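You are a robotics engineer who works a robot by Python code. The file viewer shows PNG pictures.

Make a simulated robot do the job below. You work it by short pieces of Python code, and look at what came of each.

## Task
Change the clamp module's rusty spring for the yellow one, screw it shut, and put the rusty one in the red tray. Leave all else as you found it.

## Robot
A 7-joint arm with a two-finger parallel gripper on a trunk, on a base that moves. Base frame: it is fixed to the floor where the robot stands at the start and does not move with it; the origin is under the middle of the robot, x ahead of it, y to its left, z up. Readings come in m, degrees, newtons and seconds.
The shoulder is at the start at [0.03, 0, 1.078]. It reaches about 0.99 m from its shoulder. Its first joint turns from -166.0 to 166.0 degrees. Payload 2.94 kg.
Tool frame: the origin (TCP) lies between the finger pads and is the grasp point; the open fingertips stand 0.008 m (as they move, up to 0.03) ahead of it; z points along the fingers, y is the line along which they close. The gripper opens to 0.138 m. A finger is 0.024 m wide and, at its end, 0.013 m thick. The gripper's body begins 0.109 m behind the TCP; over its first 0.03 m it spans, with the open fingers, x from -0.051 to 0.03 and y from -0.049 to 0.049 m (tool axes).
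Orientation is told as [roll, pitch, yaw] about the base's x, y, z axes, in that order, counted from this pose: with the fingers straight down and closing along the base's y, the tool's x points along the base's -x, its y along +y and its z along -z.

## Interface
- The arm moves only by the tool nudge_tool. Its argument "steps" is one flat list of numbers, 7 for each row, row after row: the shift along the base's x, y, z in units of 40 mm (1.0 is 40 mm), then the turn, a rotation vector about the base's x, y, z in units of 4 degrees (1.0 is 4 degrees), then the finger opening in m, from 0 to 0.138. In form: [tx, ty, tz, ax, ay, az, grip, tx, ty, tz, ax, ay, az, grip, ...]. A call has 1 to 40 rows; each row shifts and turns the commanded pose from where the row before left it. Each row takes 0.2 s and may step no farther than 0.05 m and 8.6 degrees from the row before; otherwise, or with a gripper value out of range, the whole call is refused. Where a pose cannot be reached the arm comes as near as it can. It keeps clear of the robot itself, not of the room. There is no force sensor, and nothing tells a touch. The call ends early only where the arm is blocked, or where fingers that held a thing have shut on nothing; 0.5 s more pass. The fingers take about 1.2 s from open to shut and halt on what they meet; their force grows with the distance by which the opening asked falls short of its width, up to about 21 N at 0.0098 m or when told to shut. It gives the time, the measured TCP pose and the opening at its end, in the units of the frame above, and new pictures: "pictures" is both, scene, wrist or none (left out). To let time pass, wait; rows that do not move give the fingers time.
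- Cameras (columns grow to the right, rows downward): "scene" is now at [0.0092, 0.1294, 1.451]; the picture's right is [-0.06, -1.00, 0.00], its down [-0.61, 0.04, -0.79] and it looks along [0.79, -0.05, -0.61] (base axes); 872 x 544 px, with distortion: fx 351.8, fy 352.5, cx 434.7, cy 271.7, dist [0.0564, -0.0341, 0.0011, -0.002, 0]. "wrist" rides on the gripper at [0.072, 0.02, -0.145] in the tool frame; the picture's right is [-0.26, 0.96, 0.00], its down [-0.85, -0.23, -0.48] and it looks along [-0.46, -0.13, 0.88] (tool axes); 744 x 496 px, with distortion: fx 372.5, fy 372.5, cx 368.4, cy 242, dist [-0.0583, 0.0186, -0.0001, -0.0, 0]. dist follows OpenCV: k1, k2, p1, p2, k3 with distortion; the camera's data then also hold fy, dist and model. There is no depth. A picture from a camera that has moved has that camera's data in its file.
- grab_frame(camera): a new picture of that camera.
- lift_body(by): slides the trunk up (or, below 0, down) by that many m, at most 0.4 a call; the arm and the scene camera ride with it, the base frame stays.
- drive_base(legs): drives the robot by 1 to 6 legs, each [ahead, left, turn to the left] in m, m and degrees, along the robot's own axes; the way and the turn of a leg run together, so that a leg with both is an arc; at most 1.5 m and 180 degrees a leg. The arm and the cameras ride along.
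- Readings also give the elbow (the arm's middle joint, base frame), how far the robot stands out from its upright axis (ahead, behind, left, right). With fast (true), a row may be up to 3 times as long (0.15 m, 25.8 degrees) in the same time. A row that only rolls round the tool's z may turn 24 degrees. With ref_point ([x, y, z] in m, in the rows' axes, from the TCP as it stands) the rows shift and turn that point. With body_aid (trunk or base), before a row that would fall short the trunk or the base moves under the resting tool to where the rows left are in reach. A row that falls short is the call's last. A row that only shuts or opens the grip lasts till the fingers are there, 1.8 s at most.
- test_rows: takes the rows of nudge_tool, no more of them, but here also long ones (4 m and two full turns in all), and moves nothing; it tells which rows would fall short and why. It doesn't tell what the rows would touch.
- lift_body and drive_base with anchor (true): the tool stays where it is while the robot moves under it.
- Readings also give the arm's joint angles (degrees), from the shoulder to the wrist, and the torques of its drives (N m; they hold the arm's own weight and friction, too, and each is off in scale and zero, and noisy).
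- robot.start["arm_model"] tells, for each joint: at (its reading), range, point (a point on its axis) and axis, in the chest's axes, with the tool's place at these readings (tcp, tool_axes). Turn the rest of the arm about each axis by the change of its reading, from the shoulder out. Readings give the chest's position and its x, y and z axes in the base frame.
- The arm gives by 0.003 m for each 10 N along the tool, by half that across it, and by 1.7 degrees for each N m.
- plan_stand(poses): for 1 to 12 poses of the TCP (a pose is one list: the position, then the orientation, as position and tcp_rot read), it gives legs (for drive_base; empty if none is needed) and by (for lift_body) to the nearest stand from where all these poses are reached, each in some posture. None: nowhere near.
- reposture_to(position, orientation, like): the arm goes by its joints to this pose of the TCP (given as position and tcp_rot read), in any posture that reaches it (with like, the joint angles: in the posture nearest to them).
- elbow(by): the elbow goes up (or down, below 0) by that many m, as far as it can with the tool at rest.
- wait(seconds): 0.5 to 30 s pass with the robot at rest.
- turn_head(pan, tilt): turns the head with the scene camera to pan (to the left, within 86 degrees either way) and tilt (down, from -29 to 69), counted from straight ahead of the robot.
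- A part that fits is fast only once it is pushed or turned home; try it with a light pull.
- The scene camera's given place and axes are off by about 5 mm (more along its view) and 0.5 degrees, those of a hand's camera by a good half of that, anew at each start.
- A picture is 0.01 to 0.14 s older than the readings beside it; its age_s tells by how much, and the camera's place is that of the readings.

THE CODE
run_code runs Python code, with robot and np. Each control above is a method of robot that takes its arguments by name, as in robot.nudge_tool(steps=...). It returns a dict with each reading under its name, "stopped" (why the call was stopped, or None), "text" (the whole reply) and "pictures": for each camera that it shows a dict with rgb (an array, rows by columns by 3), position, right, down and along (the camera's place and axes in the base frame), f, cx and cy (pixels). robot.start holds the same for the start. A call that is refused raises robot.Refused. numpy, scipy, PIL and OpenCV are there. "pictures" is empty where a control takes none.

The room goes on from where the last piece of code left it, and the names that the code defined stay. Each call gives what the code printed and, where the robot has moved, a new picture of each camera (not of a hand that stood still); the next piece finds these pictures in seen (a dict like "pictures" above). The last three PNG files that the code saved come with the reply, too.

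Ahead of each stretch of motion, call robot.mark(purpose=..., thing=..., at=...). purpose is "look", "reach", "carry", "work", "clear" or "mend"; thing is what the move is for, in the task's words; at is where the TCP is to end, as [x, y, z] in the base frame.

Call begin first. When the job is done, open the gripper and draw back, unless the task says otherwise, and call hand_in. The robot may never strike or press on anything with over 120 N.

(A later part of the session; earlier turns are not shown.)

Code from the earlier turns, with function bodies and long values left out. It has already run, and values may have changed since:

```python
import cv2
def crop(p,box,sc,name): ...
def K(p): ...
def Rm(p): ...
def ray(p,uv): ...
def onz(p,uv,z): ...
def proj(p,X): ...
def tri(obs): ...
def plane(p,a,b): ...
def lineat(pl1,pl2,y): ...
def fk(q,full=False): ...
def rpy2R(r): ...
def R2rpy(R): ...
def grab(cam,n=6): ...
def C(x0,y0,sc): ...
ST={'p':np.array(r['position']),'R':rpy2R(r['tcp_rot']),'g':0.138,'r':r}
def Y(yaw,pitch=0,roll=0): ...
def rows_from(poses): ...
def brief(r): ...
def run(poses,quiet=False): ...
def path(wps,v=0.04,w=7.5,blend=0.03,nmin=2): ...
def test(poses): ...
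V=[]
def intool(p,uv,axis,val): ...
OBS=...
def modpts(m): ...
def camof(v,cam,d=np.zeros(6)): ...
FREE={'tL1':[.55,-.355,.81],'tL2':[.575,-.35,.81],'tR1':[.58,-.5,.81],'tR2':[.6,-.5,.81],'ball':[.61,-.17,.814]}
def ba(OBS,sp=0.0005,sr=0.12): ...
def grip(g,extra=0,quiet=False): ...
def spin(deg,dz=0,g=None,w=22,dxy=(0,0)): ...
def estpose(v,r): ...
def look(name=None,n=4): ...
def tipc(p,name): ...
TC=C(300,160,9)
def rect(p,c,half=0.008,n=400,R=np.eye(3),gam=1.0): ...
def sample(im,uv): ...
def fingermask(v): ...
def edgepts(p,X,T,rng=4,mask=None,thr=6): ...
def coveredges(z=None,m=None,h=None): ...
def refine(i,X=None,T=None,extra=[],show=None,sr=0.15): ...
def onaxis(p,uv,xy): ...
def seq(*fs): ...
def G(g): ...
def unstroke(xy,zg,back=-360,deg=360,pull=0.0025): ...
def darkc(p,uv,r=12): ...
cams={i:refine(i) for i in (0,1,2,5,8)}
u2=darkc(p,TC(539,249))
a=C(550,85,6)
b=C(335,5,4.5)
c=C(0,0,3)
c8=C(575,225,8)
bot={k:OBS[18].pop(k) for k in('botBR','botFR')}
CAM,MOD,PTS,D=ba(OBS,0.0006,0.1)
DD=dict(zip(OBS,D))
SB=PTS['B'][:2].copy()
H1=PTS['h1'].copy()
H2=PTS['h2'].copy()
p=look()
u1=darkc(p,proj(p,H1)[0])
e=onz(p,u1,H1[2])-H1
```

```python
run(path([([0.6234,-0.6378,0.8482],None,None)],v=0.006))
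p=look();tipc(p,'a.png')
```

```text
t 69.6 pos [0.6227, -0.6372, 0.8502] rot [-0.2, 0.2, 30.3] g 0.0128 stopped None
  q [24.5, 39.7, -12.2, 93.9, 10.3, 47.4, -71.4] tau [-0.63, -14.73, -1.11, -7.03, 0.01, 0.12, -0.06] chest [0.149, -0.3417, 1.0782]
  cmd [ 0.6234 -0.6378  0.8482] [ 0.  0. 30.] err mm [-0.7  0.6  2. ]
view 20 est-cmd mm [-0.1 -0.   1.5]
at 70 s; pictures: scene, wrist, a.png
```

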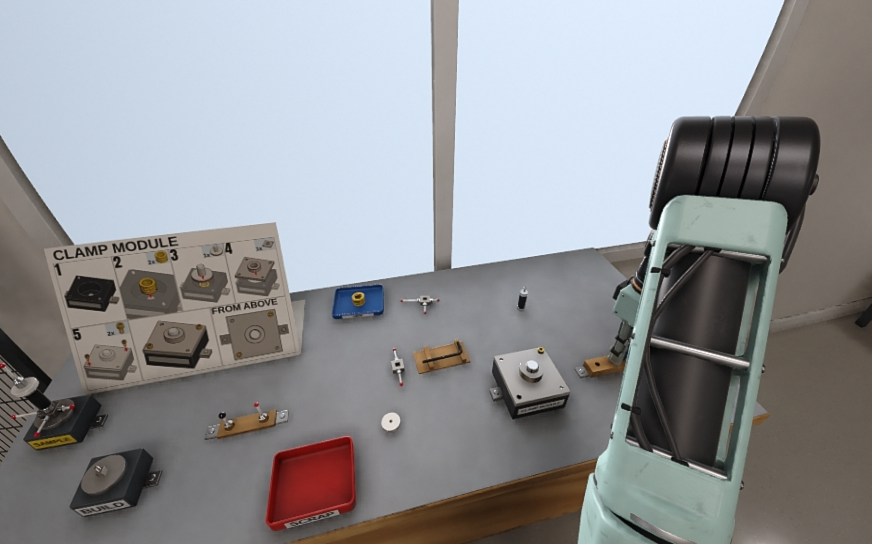

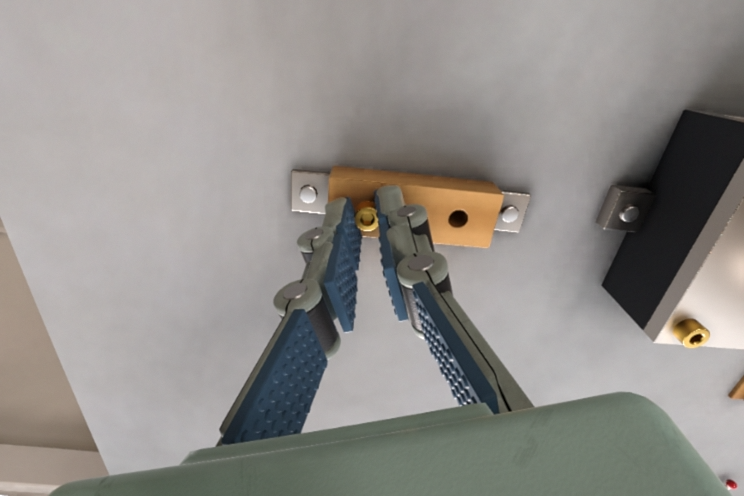

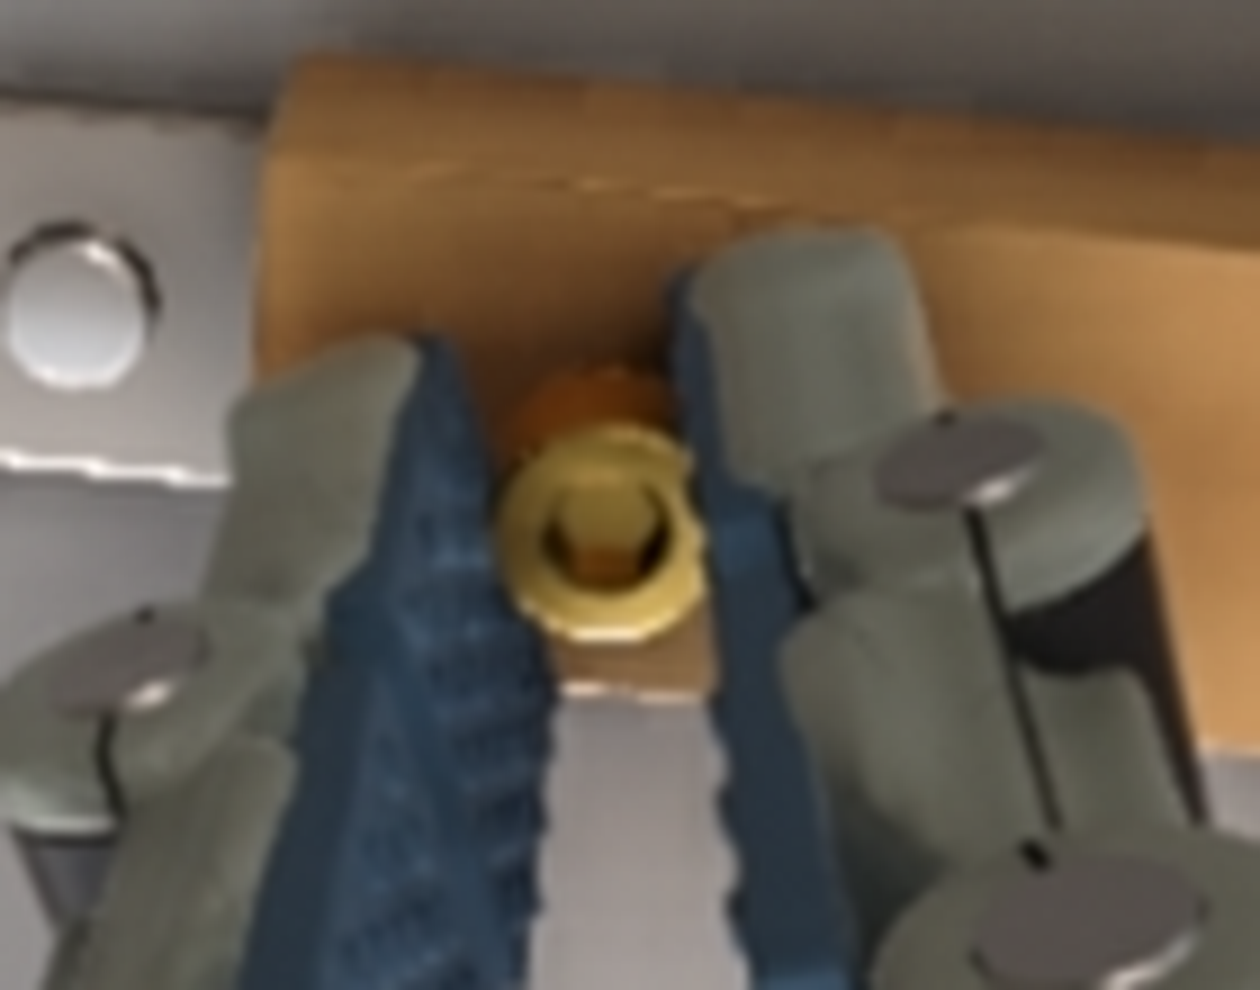

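```python
robot.mark(purpose="clear",thing="front screw",at=[0.6234,-0.6378,0.88])
grip(0.024);p=look();tipc(p,'a.png')
robot.mark(purpose="reach",thing="clamp module's rear screw",at=[*SB,0.881])
wp=[([0.6234,-0.6378,0.875],Y(25),None),([0.625,-0.60,0.915],Y(-50),None),([*SB,0.915],Y(-170),None),([*SB,0.8812],Y(-203),None)]
try: run(path(wp,w=16,v=0.03,blend=0.015))
except robot.Refused as e:
    print(e);run(path(wp,w=8.3,v=0.03,blend=0.015))
p=look();tipc(p,'b.png');p=refine(len(V)-1)
```

```text
t 70.1 pos [0.6227, -0.6373, 0.8501] rot [-0.2, 0.2, 29.9] g 0.0238 stopped None
  q [24.5, 39.8, -12.3, 93.8, 10.4, 47.4, -71.0] tau [-0.93, -14.94, -1.24, -6.73, -0.03, 0.07, -0.02] chest [0.149, -0.3417, 1.0782]
  cmd [ 0.6234 -0.6378  0.8482] [ 0.  0. 30.] err mm [-0.7  0.5  1.9]
view 21 est-cmd mm [-0.5  0.4  1.3]
row 3 steps farther than a row can; nothing moved
t 76.7 pos [0.6289, -0.4635, 0.8842] rot [0.1, 0.1, 156.8] g 0.0238 stopped None
  q [-32.2, 46.9, -64.9, 108.2, 50.1, 59.5, 148.2] tau [-1.03, -10.6, -4.84, -4.65, 0.02, -0.14, -0.09] chest [0.1498, -0.3414, 1.0792]
  cmd [ 0.6288 -0.4642  0.8812] [  0.   0. 157.] err mm [0.1 0.7 3. ]
view 22 est-cmd mm [0.2 0.6 2.7]
refine 22 n 1 med 0.11 d [-0.22 -0.03  0.05] [-0.  0. -0.] tcp [ 0.6288 -0.4637  0.8839] rpy [  0.04   0.09 156.82]
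at 77 s; pictures: scene, wrist, a.png, b.png
```

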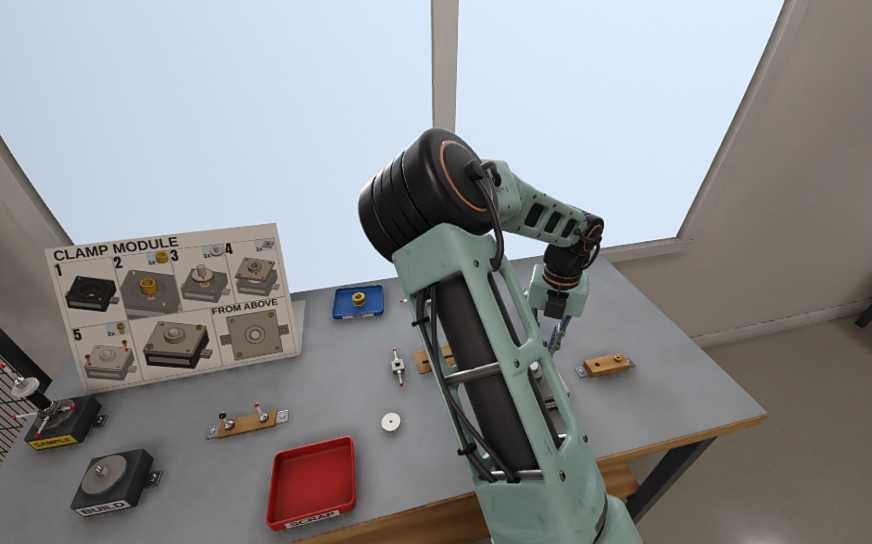

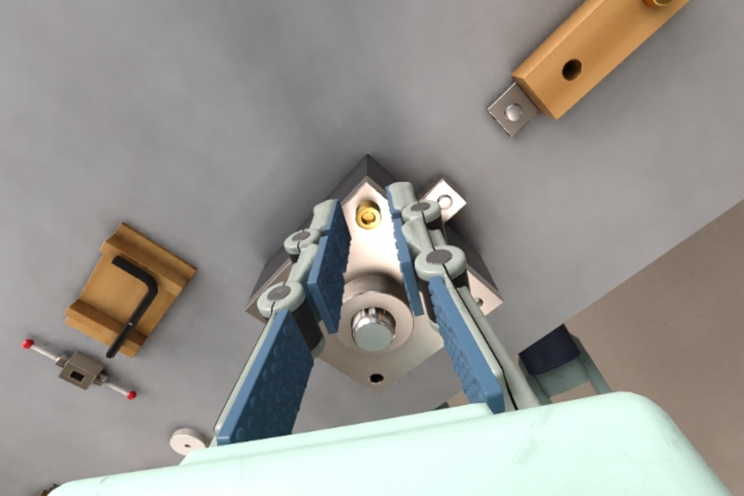

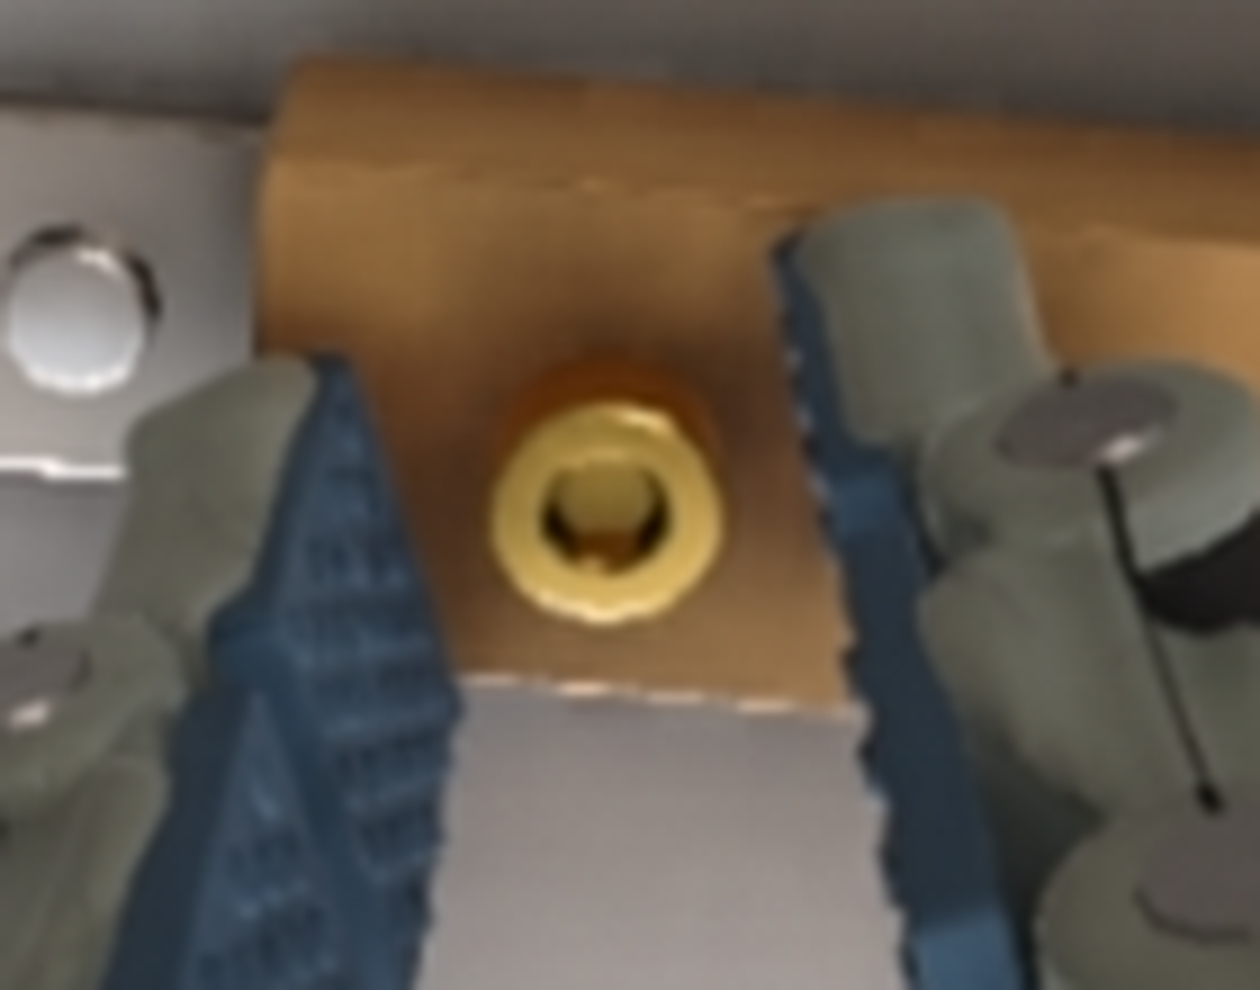

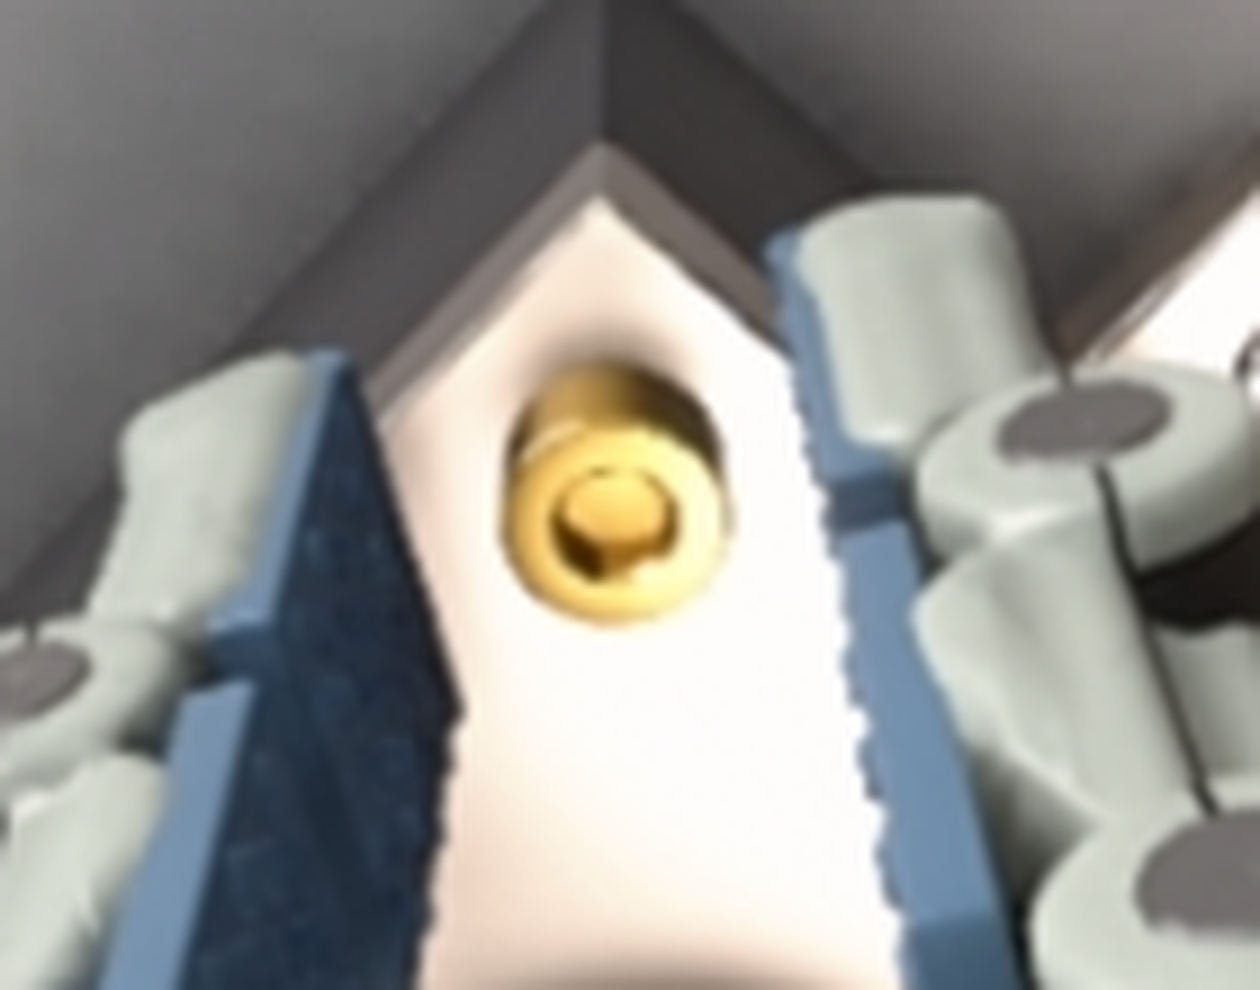

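```python
r=run(seq(lambda:path([([*SB,0.8802],None,None)],v=0.003),G(0.0)));assert 0.011<r['grip_width']<0.015
p=look();tipc(p,'a.png')
robot.mark(purpose="work",thing="clamp module's rear screw",at=[*SB,0.888])
ps=spin(360,dz=0.00125,w=20);test(ps);run(ps);totB=360
p=look();tipc(p,'b.png')
```

```text
t 78.2 pos [0.6273, -0.4634, 0.8821] rot [0.2, 0.2, 156.7] g 0.0133 stopped None
  q [-32.3, 47.0, -64.9, 108.3, 50.2, 59.3, 148.3] tau [-1.57, -11.27, -4.77, -5.31, 0.31, 0.2, -0.06] chest [0.1499, -0.3415, 1.0791]
  cmd [ 0.6288 -0.4642  0.8802] [  0.   0. 157.] err mm [-1.5  0.8  1.9]
view 23 est-cmd mm [-0.9  0.7  1.9]
every row is in reach
t 82.4 pos [0.6291, -0.464, 0.883] rot [0.1, 0.1, 156.9] g 0.0133 stopped None
  q [28.8, 28.4, 17.0, 108.3, -11.4, 44.9, -162.9] tau [-0.94, -11.95, 1.38, -6.66, 0.17, 0.1, -0.05] chest [0.1501, -0.3414, 1.0787]
  cmd [ 0.6288 -0.4642  0.8814] [  0.   0. 157.] err mm [0.3 0.2 1.6]
view 24 est-cmd mm [ 0.2 -0.3  1.9]
at 82 s; pictures: scene, wrist, a.png, b.png
```

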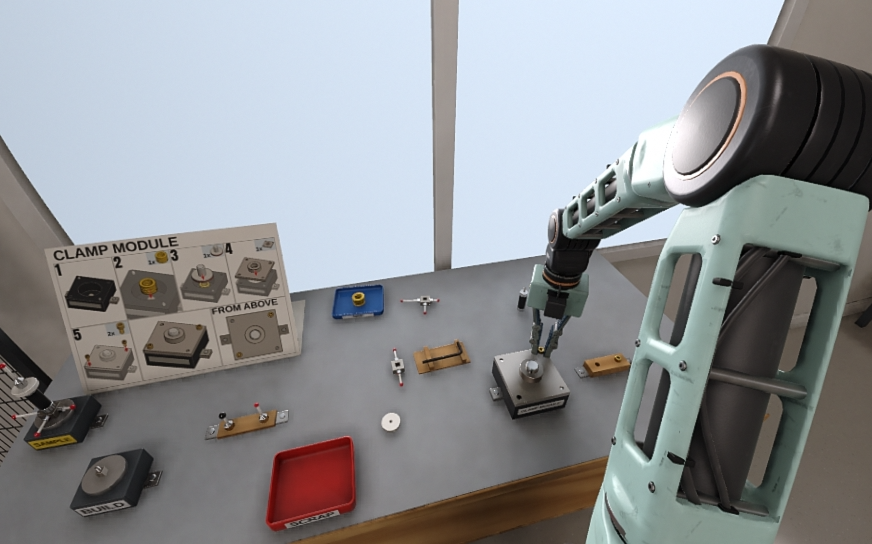

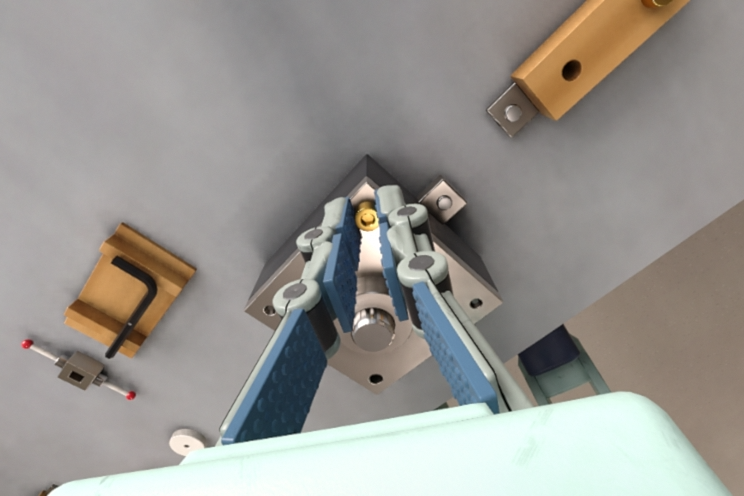

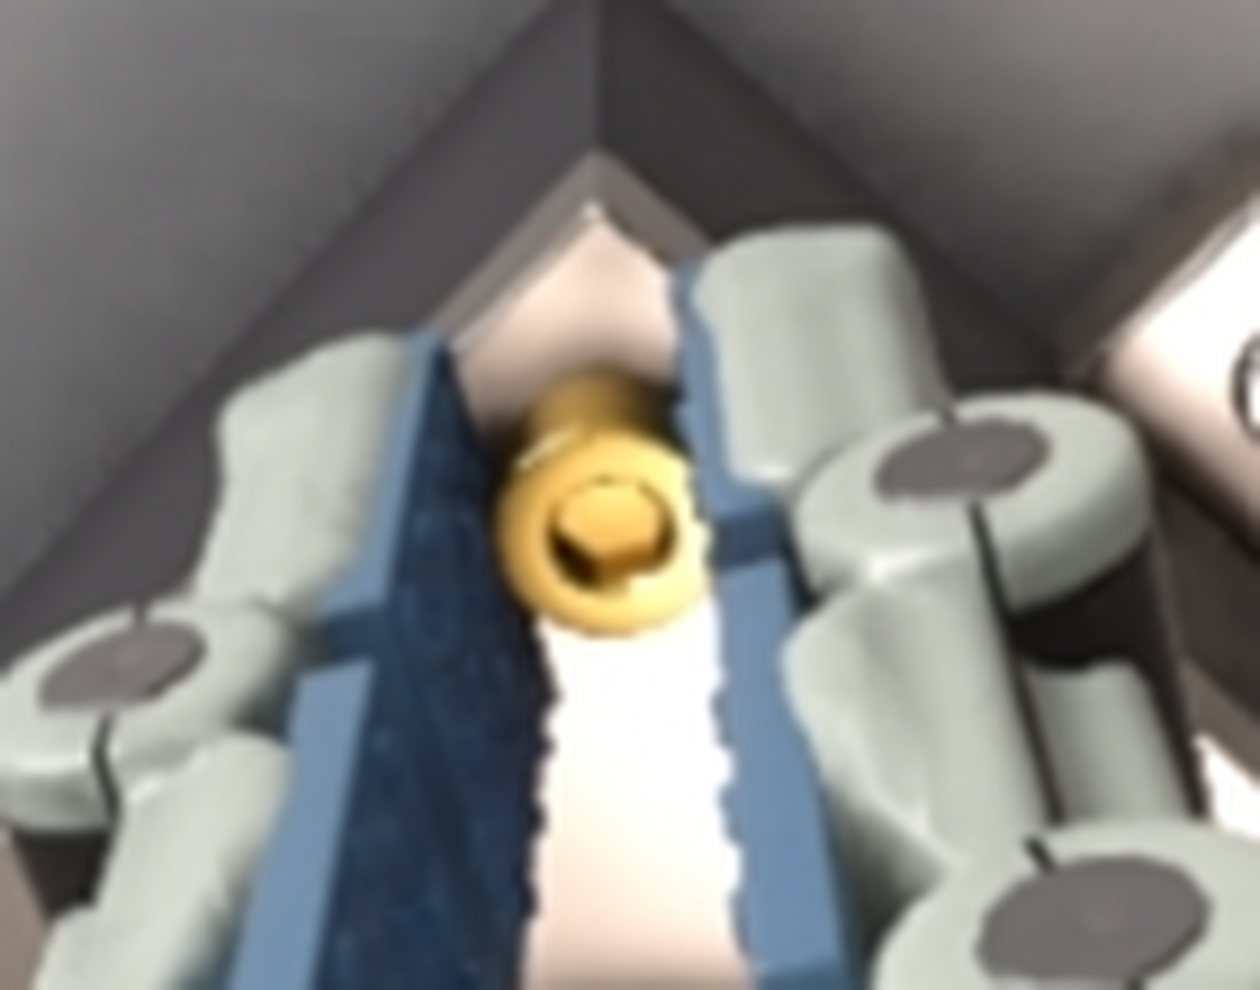

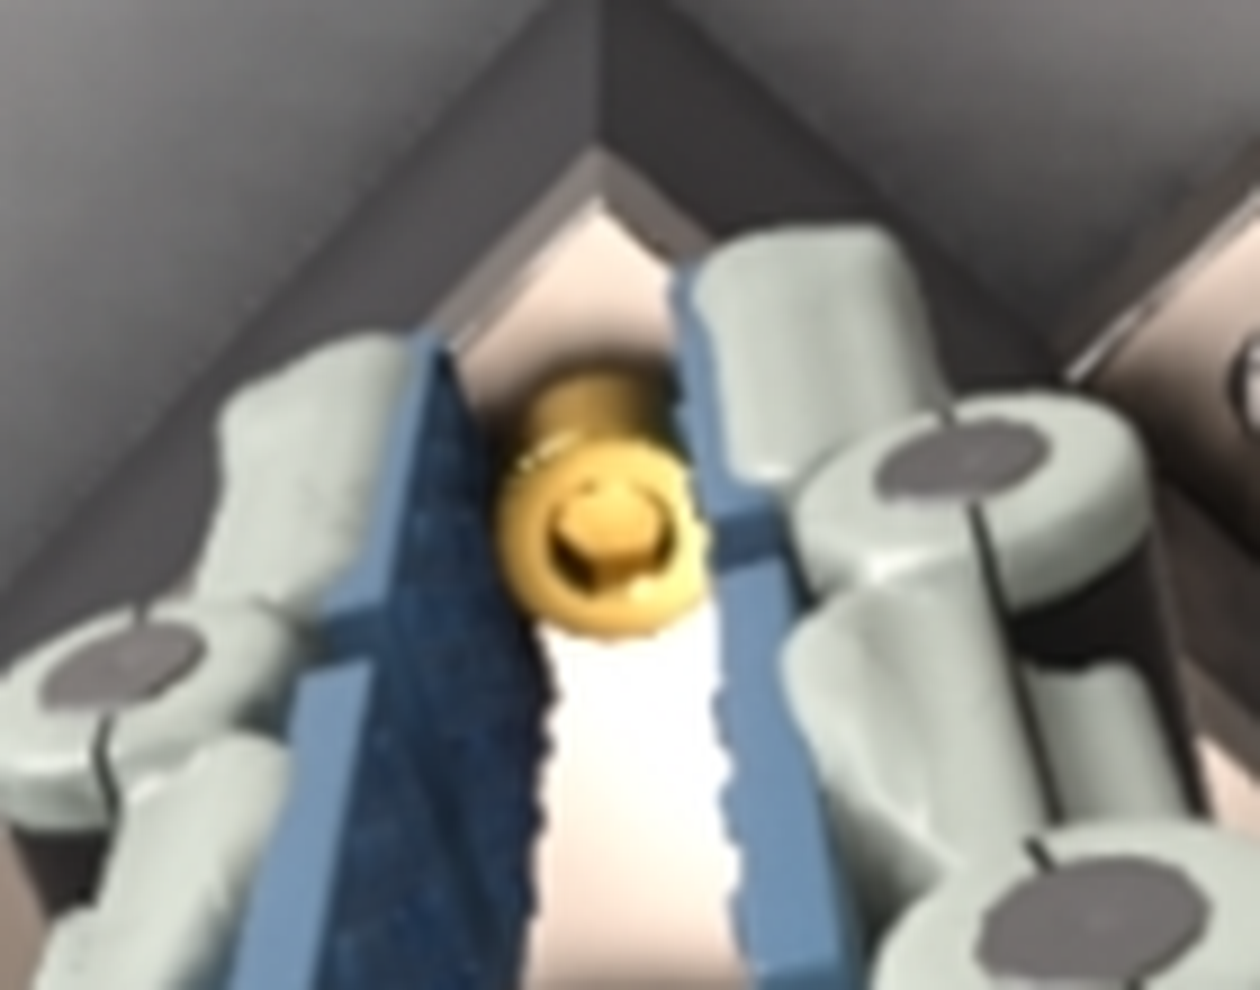

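```python
def fingermask(v):
    m=np.zeros((496,744),np.uint8);g=max(0,v['g']*1000-13)
    Lp=np.array([(324,203),(348,195),(362,235),(355,335),(342,335),(338,356),(328,360),(300,435),(215,447),(280,318),(271,300),(277,285),(300,278),(305,260),(295,245),(298,230),(322,225)],float)
    Rp=np.array([(374,187),(402,183),(405,202),(428,205),(434,250),(448,258),(452,290),(535,412),(445,410),(412,330),(398,322),(380,250)],float)
    for k in (0.95,1.15,1.4):
        cv2.fillPoly(m,[(Lp+np.array([-k,.25])*g).astype(np.int32)],1);cv2.fillPoly(m,[(Rp+np.array([k,-.3])*g).astype(np.int32)],1)
    cv2.fillPoly(m,[np.array([(0,470),(180,440),(545,385),(744,370),(744,496),(0,496)],np.int32)],1)
    return cv2.dilate(m,np.ones((9,9),np.uint8))
for i in(22,23,24):refine(i)
for k,zg in enumerate((0.8808,0.8818,0.8830,0.8842)):
    p,rise=unstroke(SB,zg,pull=0.003 if k==3 else 0);totB+=360;print('TOTAL',totB)
    if not 0.6<rise<2.0: break
```

```text
refine 22 n 59 med 0.12 d [ 0.59 -0.83  0.26] [0.04 0.02 0.04] tcp [ 0.6296 -0.4645  0.8841] rpy [  0.01   0.06 156.86]
refine 23 n 71 med 0.08 d [ 1.78 -1.08  0.94] [0.04 0.   0.07] tcp [ 0.6297 -0.4646  0.883 ] rpy [  0.14   0.09 156.79]
refine 24 n 73 med 0.09 d [ 0.76 -0.25  0.48] [ 0.04 -0.01  0.02] tcp [ 0.6298 -0.4647  0.8839] rpy [  0.04   0.05 156.97]
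t 87.2 pos [0.6288, -0.4636, 0.8836] rot [0.0, -0.3, 156.7] g 0.0133 stopped None
  q [-31.5, 46.3, -63.8, 107.8, 48.9, 59.3, 149.3] tau [-1.84, -11.96, -4.7, -5.07, 0.36, 0.34, -0.08] chest [0.1495, -0.3414, 1.0784]
  cmd [ 0.6288 -0.4642  0.8808] [  0.   0. 157.] err mm [0.  0.6 2.8]
view 25 est-cmd mm [ 0.  -0.5  2.1]
t 91.4 pos [0.6276, -0.4637, 0.8834] rot [0.3, -0.3, 157.2] g 0.0133 stopped None
  q [28.2, 28.5, 16.5, 107.7, -11.2, 45.6, -163.1] tau [-1.38, -12.56, 2.37, -7.94, 0.35, -0.51, -0.07] chest [0.1494, -0.3414, 1.0781]
  cmd [ 0.6288 -0.4642  0.8821] [  0.   0. 157.] err mm [-1.2  0.5  1.3]
view 26 est-cmd mm [-0.4  0.1  2.3]
refine 25 n 68 med 0.07 d [ 1.64 -0.36  0.95] [0.04 0.03 0.04] tcp [ 0.6305 -0.465   0.8839] rpy [  0.03  -0.29 156.7 ]
refine 26 n 75 med 0.08 d [ 2.15 -0.68  0.48] [-0.    0.01 -0.04] tcp [ 0.6305 -0.4648  0.8848] rpy [  0.26  -0.29 157.14]
rise mm 0.9169877731951548
TOTAL 720
t 96.5 pos [0.6296, -0.4644, 0.8859] rot [0.0, -0.4, 156.8] g 0.0133 stopped None
  q [-31.5, 46.3, -64.1, 107.5, 48.9, 59.7, 149.3] tau [-1.53, -11.5, -5.0, -5.94, 0.29, 0.12, -0.05] chest [0.1495, -0.3413, 1.0785]
  cmd [ 0.6288 -0.4642  0.8818] [  0.   0. 157.] err mm [ 0.8 -0.2  4.1]
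view 27 est-cmd mm [ 0.9 -0.1  3.5]
t 100.7 pos [0.6301, -0.4643, 0.8857] rot [0.3, -0.2, 157.1] g 0.0133 stopped None
  q [28.8, 28.3, 17.3, 107.8, -11.8, 45.7, -162.5] tau [-1.66, -12.63, 2.25, -6.23, 0.54, 0.0, -0.06] chest [0.1495, -0.3415, 1.0781]
  cmd [ 0.6288 -0.4642  0.8831] [  0.   0. 157.] err mm [ 1.3 -0.1  2.7]
view 28 est-cmd mm [ 0.9 -0.2  3. ]
refine 27 n 70 med 0.07 d [ 1.45 -0.94  0.24] [0.   0.   0.03] tcp [ 0.6312 -0.4652  0.8856] rpy [  0.03  -0.42 156.81]
refine 28 n 76 med 0.07 d [ 1.35 -0.69  0.58] [0.02 0.02 0.06] tcp [ 0.6311 -0.4651  0.8867] rpy [  0.34  -0.1  157.17]
rise mm 1.1021688866202917
TOTAL 1080
t 105.4 pos [0.6282, -0.4644, 0.8849] rot [-0.1, -0.1, 156.9] g 0.0133 stopped None
  q [-31.8, 45.9, -64.1, 108.1, 48.9, 59.2, 149.1] tau [-1.8, -11.96, -4.95, -6.29, 0.65, 0.2, -0.03] chest [0.1495, -0.3414, 1.0784]
  cmd [ 0.6288 -0.4642  0.883 ] [  0.   0. 157.] err mm [-0.6 -0.2  1.9]
view 29 est-cmd mm [-0.6 -0.2  2. ]
t 109.6 pos [0.6291, -0.4637, 0.8866] rot [0.1, -0.1, 157.1] g 0.0133 stopped None
  q [28.8, 28.2, 17.2, 108.0, -11.4, 45.6, -162.9] tau [-0.76, -13.55, 1.6, -8.8, -0.09, -0.41, -0.07] chest [0.1495, -0.3413, 1.0788]
  cmd [ 0.6288 -0.4642  0.8842] [  0.   0. 157.] err mm [0.3 0.5 2.4]
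view 30 est-cmd mm [-0.1  0.2  2.3]
refine 29 n 74 med 0.08 d [ 1.27 -0.25  0.96] [0.04 0.01 0.01] tcp [ 0.6295 -0.4646  0.8859] rpy [ -0.05  -0.11 156.87]
refine 30 n 75 med 0.09 d [ 0.84 -0.62  0.77] [0.02 0.01 0.04] tcp [ 0.6296 -0.4646  0.8873] rpy [  0.15  -0.09 157.09]
rise mm 1.3920789258888844
TOTAL 1440
t 114.3 pos [0.6286, -0.4638, 0.8878] rot [-0.2, 0.0, 156.8] g 0.0133 stopped None
  q [-32.1, 46.0, -64.7, 108.0, 49.2, 59.6, 148.8] tau [-2.2, -11.68, -4.76, -6.37, 0.57, 0.34, 0.0] chest [0.1495, -0.3415, 1.0786]
  cmd [ 0.6288 -0.4642  0.8842] [  0.   0. 157.] err mm [-0.2  0.4  3.6]
view 31 est-cmd mm [ 0.4 -0.4  3.9]
t 119.1 pos [0.6293, -0.4637, 0.8917] rot [-0.3, -0.2, 157.0] g 0.0129 stopped None
  q [29.5, 27.6, 17.7, 107.8, -10.8, 46.4, -163.4] tau [-0.76, -12.48, 1.11, -6.87, 0.03, 0.14, -0.03] chest [0.1495, -0.3413, 1.0787]
  cmd [ 0.6288 -0.4642  0.8884] [  0.   0. 157.] err mm [0.5 0.5 3.3]
view 32 est-cmd mm [-0.1 -0.   4. ]
refine 31 n 71 med 0.08 d [ 1.16 -0.47  0.24] [-0.    0.    0.02] tcp [ 0.6303 -0.4651  0.8883] rpy [ -0.19   0.01 156.82]
refine 32 n 80 med 0.11 d [ 0.71 -0.77  1.04] [ 0.01  0.03 -0.  ] tcp [ 0.6294 -0.465   0.8935] rpy [ -0.24  -0.16 156.94]
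rise mm 5.147690550677098
TOTAL 1800
at 119 s; pictures: scene, wrist, a.png
```

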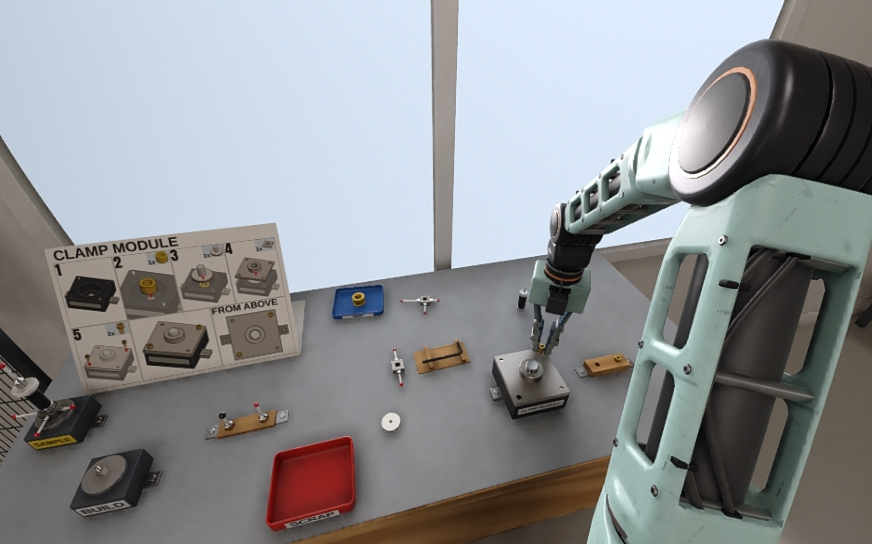

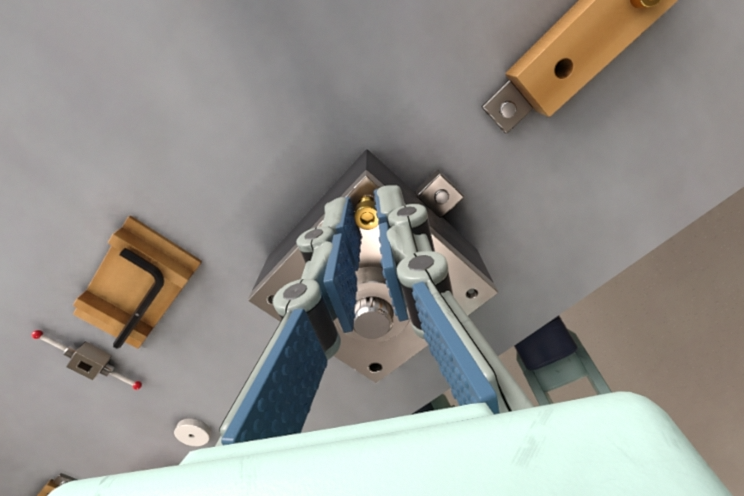

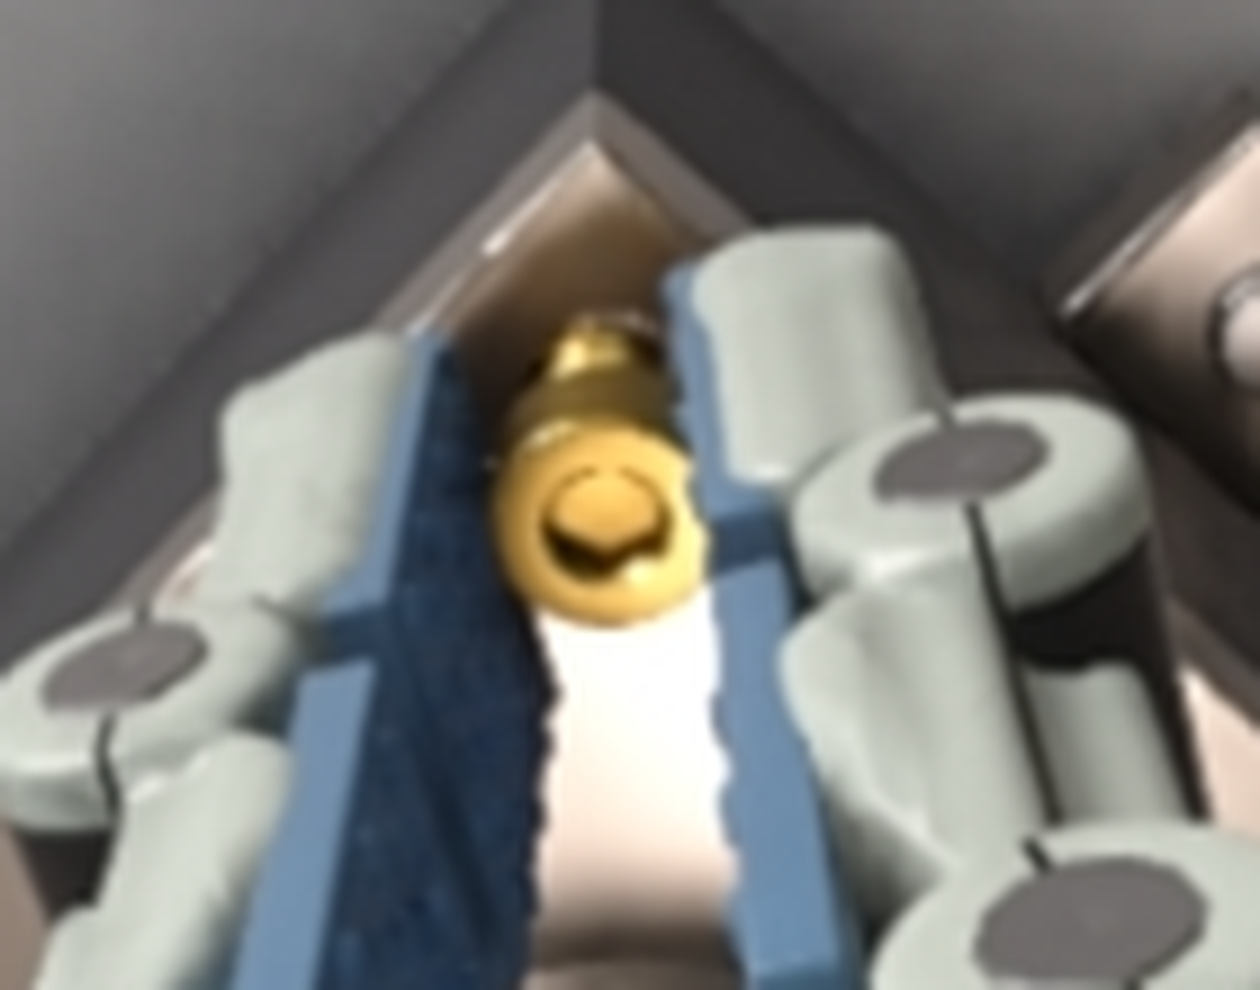

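```python
ST['p']=ST['p']+np.array([0,0,0.0035])
robot.mark(purpose="carry",thing="rear screw to the screw block",at=[*H1[:2],0.849])
ps=path([([*SB,0.925],Y(150),None),([0.617,-0.575,0.915],Y(90),None),([*H1[:2],0.875],Y(75),None)],w=8.3,v=0.025,blend=0.018)
run(ps)
p=look('b.png');tipc(p,'a.png');p=refine(len(V)-1)
print((proj(p,H1)[0]+.5-[300,160])*9)
```

```text
t 122.1 pos [0.615, -0.5875, 0.8762] rot [0.1, 0.0, 75.0] g 0.0129 stopped None
  q [27.1, 32.5, -2.9, 100.7, 2.2, 47.0, -106.3] tau [-1.2, -13.44, -0.41, -6.56, -0.13, 0.02, -0.03] chest [0.1496, -0.3412, 1.0784]
  cmd [ 0.6151 -0.5901  0.875 ] [ 0.  0. 75.] err mm [-0.1  2.6  1.2]
view 33 est-cmd mm [-0.2  2.2  1.6]
refine 33 n 57 med 0.35 d [ 1.49  0.42 -0.33] [ 0.   -0.04  0.56] tcp [ 0.6164 -0.5875  0.8763] rpy [ 0.05 -0.05 75.52]
[609.2513 256.6463]
at 122 s; pictures: scene, wrist, b.png, a.png
```

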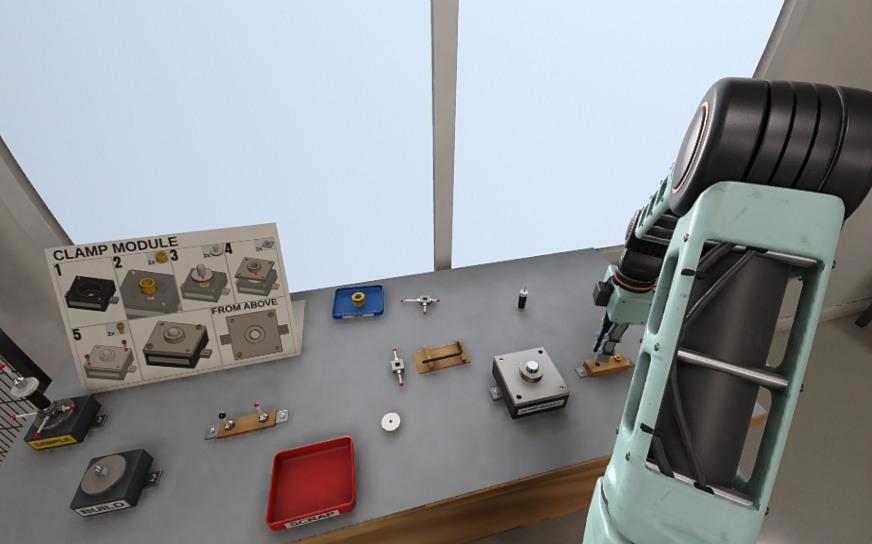

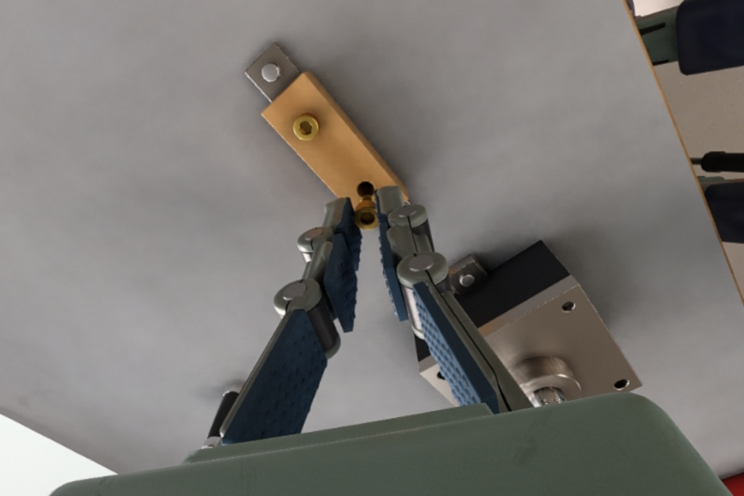

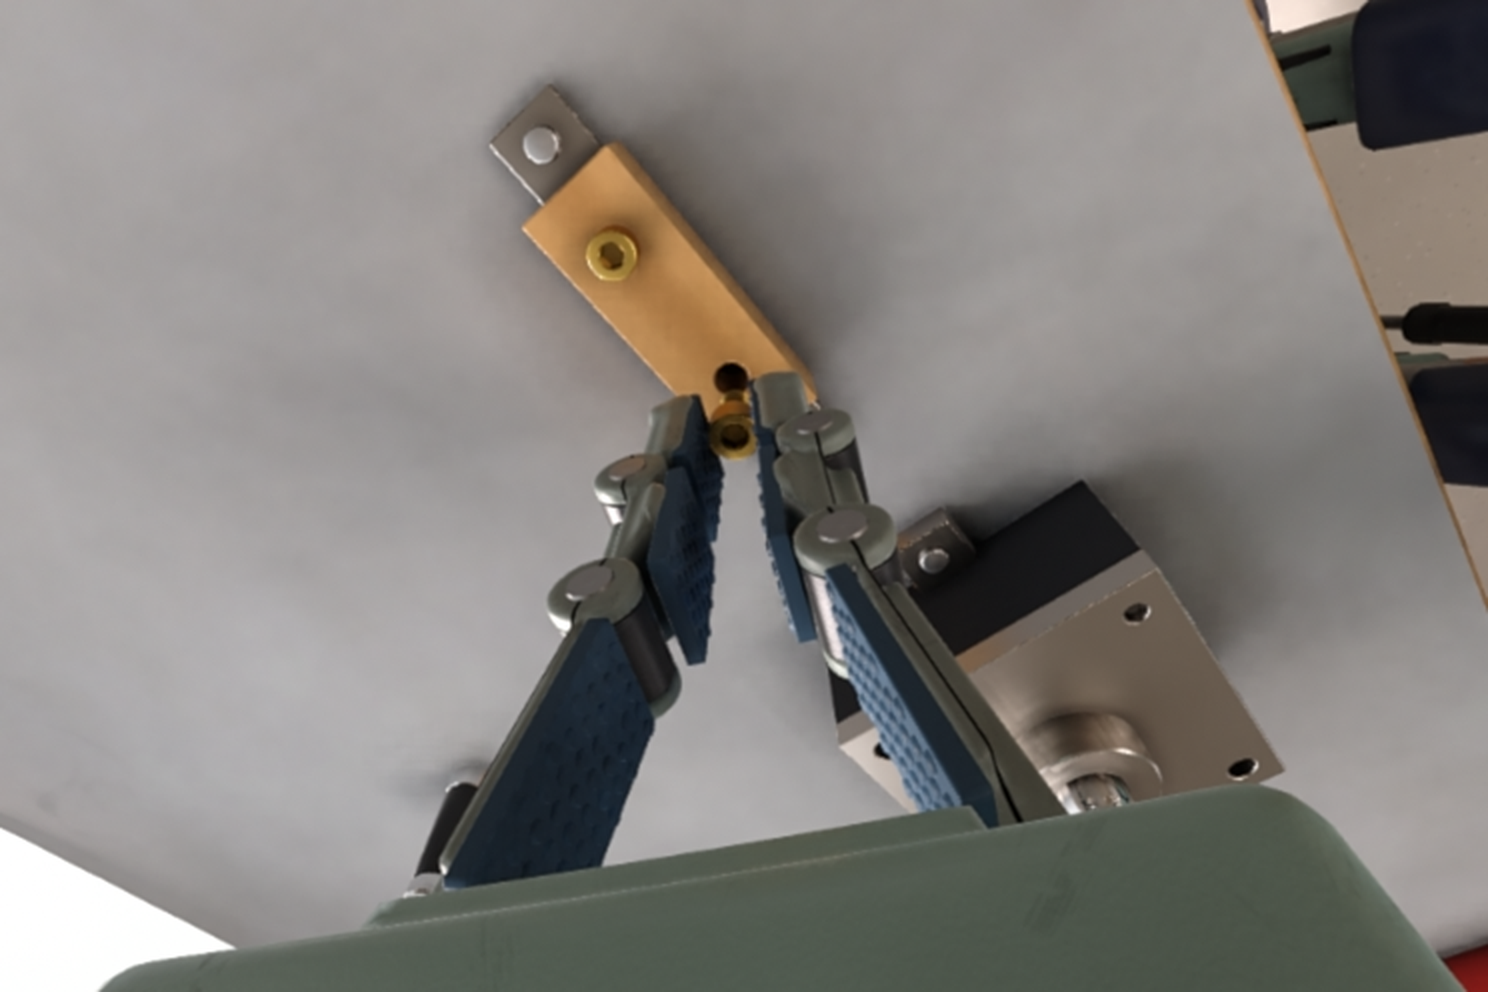

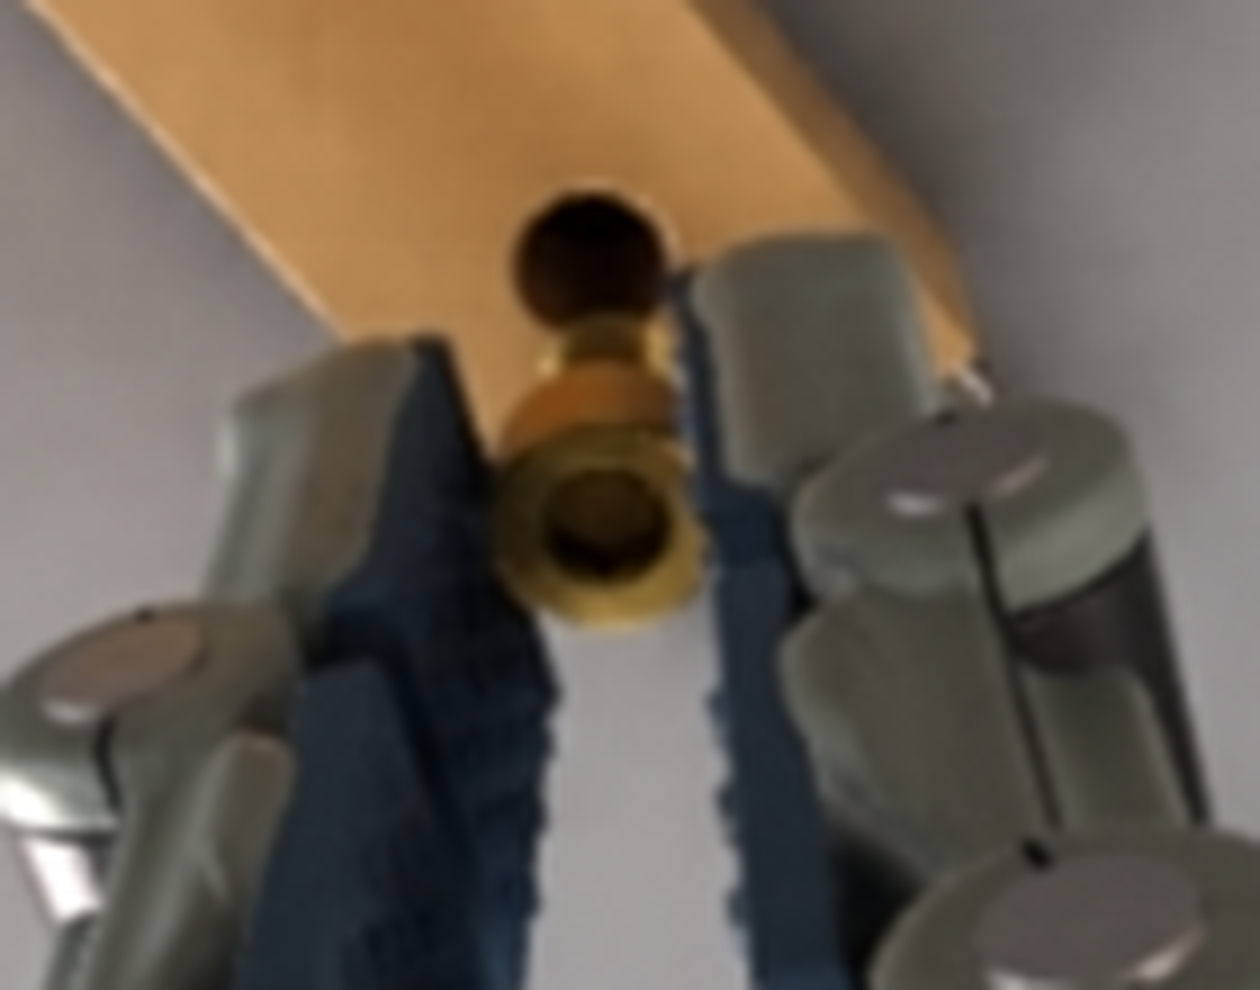

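```python
p=camof(V[-1],CAM);h=onz(p,TC(591,265),H1[2]);d=h-p['tp'];print(h,d)
assert np.abs(d[:2]).max()<0.004
ST['p']=p['tp'].copy()
tgt=h[:2]-(p['tR']@[0,0.0003,0])[:2]
run(path([([*tgt,0.868],None,None),([*tgt,0.8495],None,None)],v=0.006,blend=0.002))
p=look();tipc(p,'a.png')
```

```text
[ 0.6149 -0.5905  0.8163] [-0.     -0.0026 -0.0603]
t 123.7 pos [0.6165, -0.5921, 0.8488] rot [0.2, -0.1, 75.1] g 0.0129 stopped None
  q [27.7, 35.8, -2.5, 100.6, 2.3, 43.9, -106.8] tau [-1.1, -13.57, -0.57, -7.27, -0.14, -0.23, -0.01] chest [0.1494, -0.3411, 1.0783]
  cmd [ 0.6152 -0.5906  0.8495] [ 0.  0. 75.] err mm [ 1.3 -1.5 -0.7]
view 34 est-cmd mm [ 1.  -1.5 -1. ]
at 124 s; pictures: scene, wrist, a.png
```

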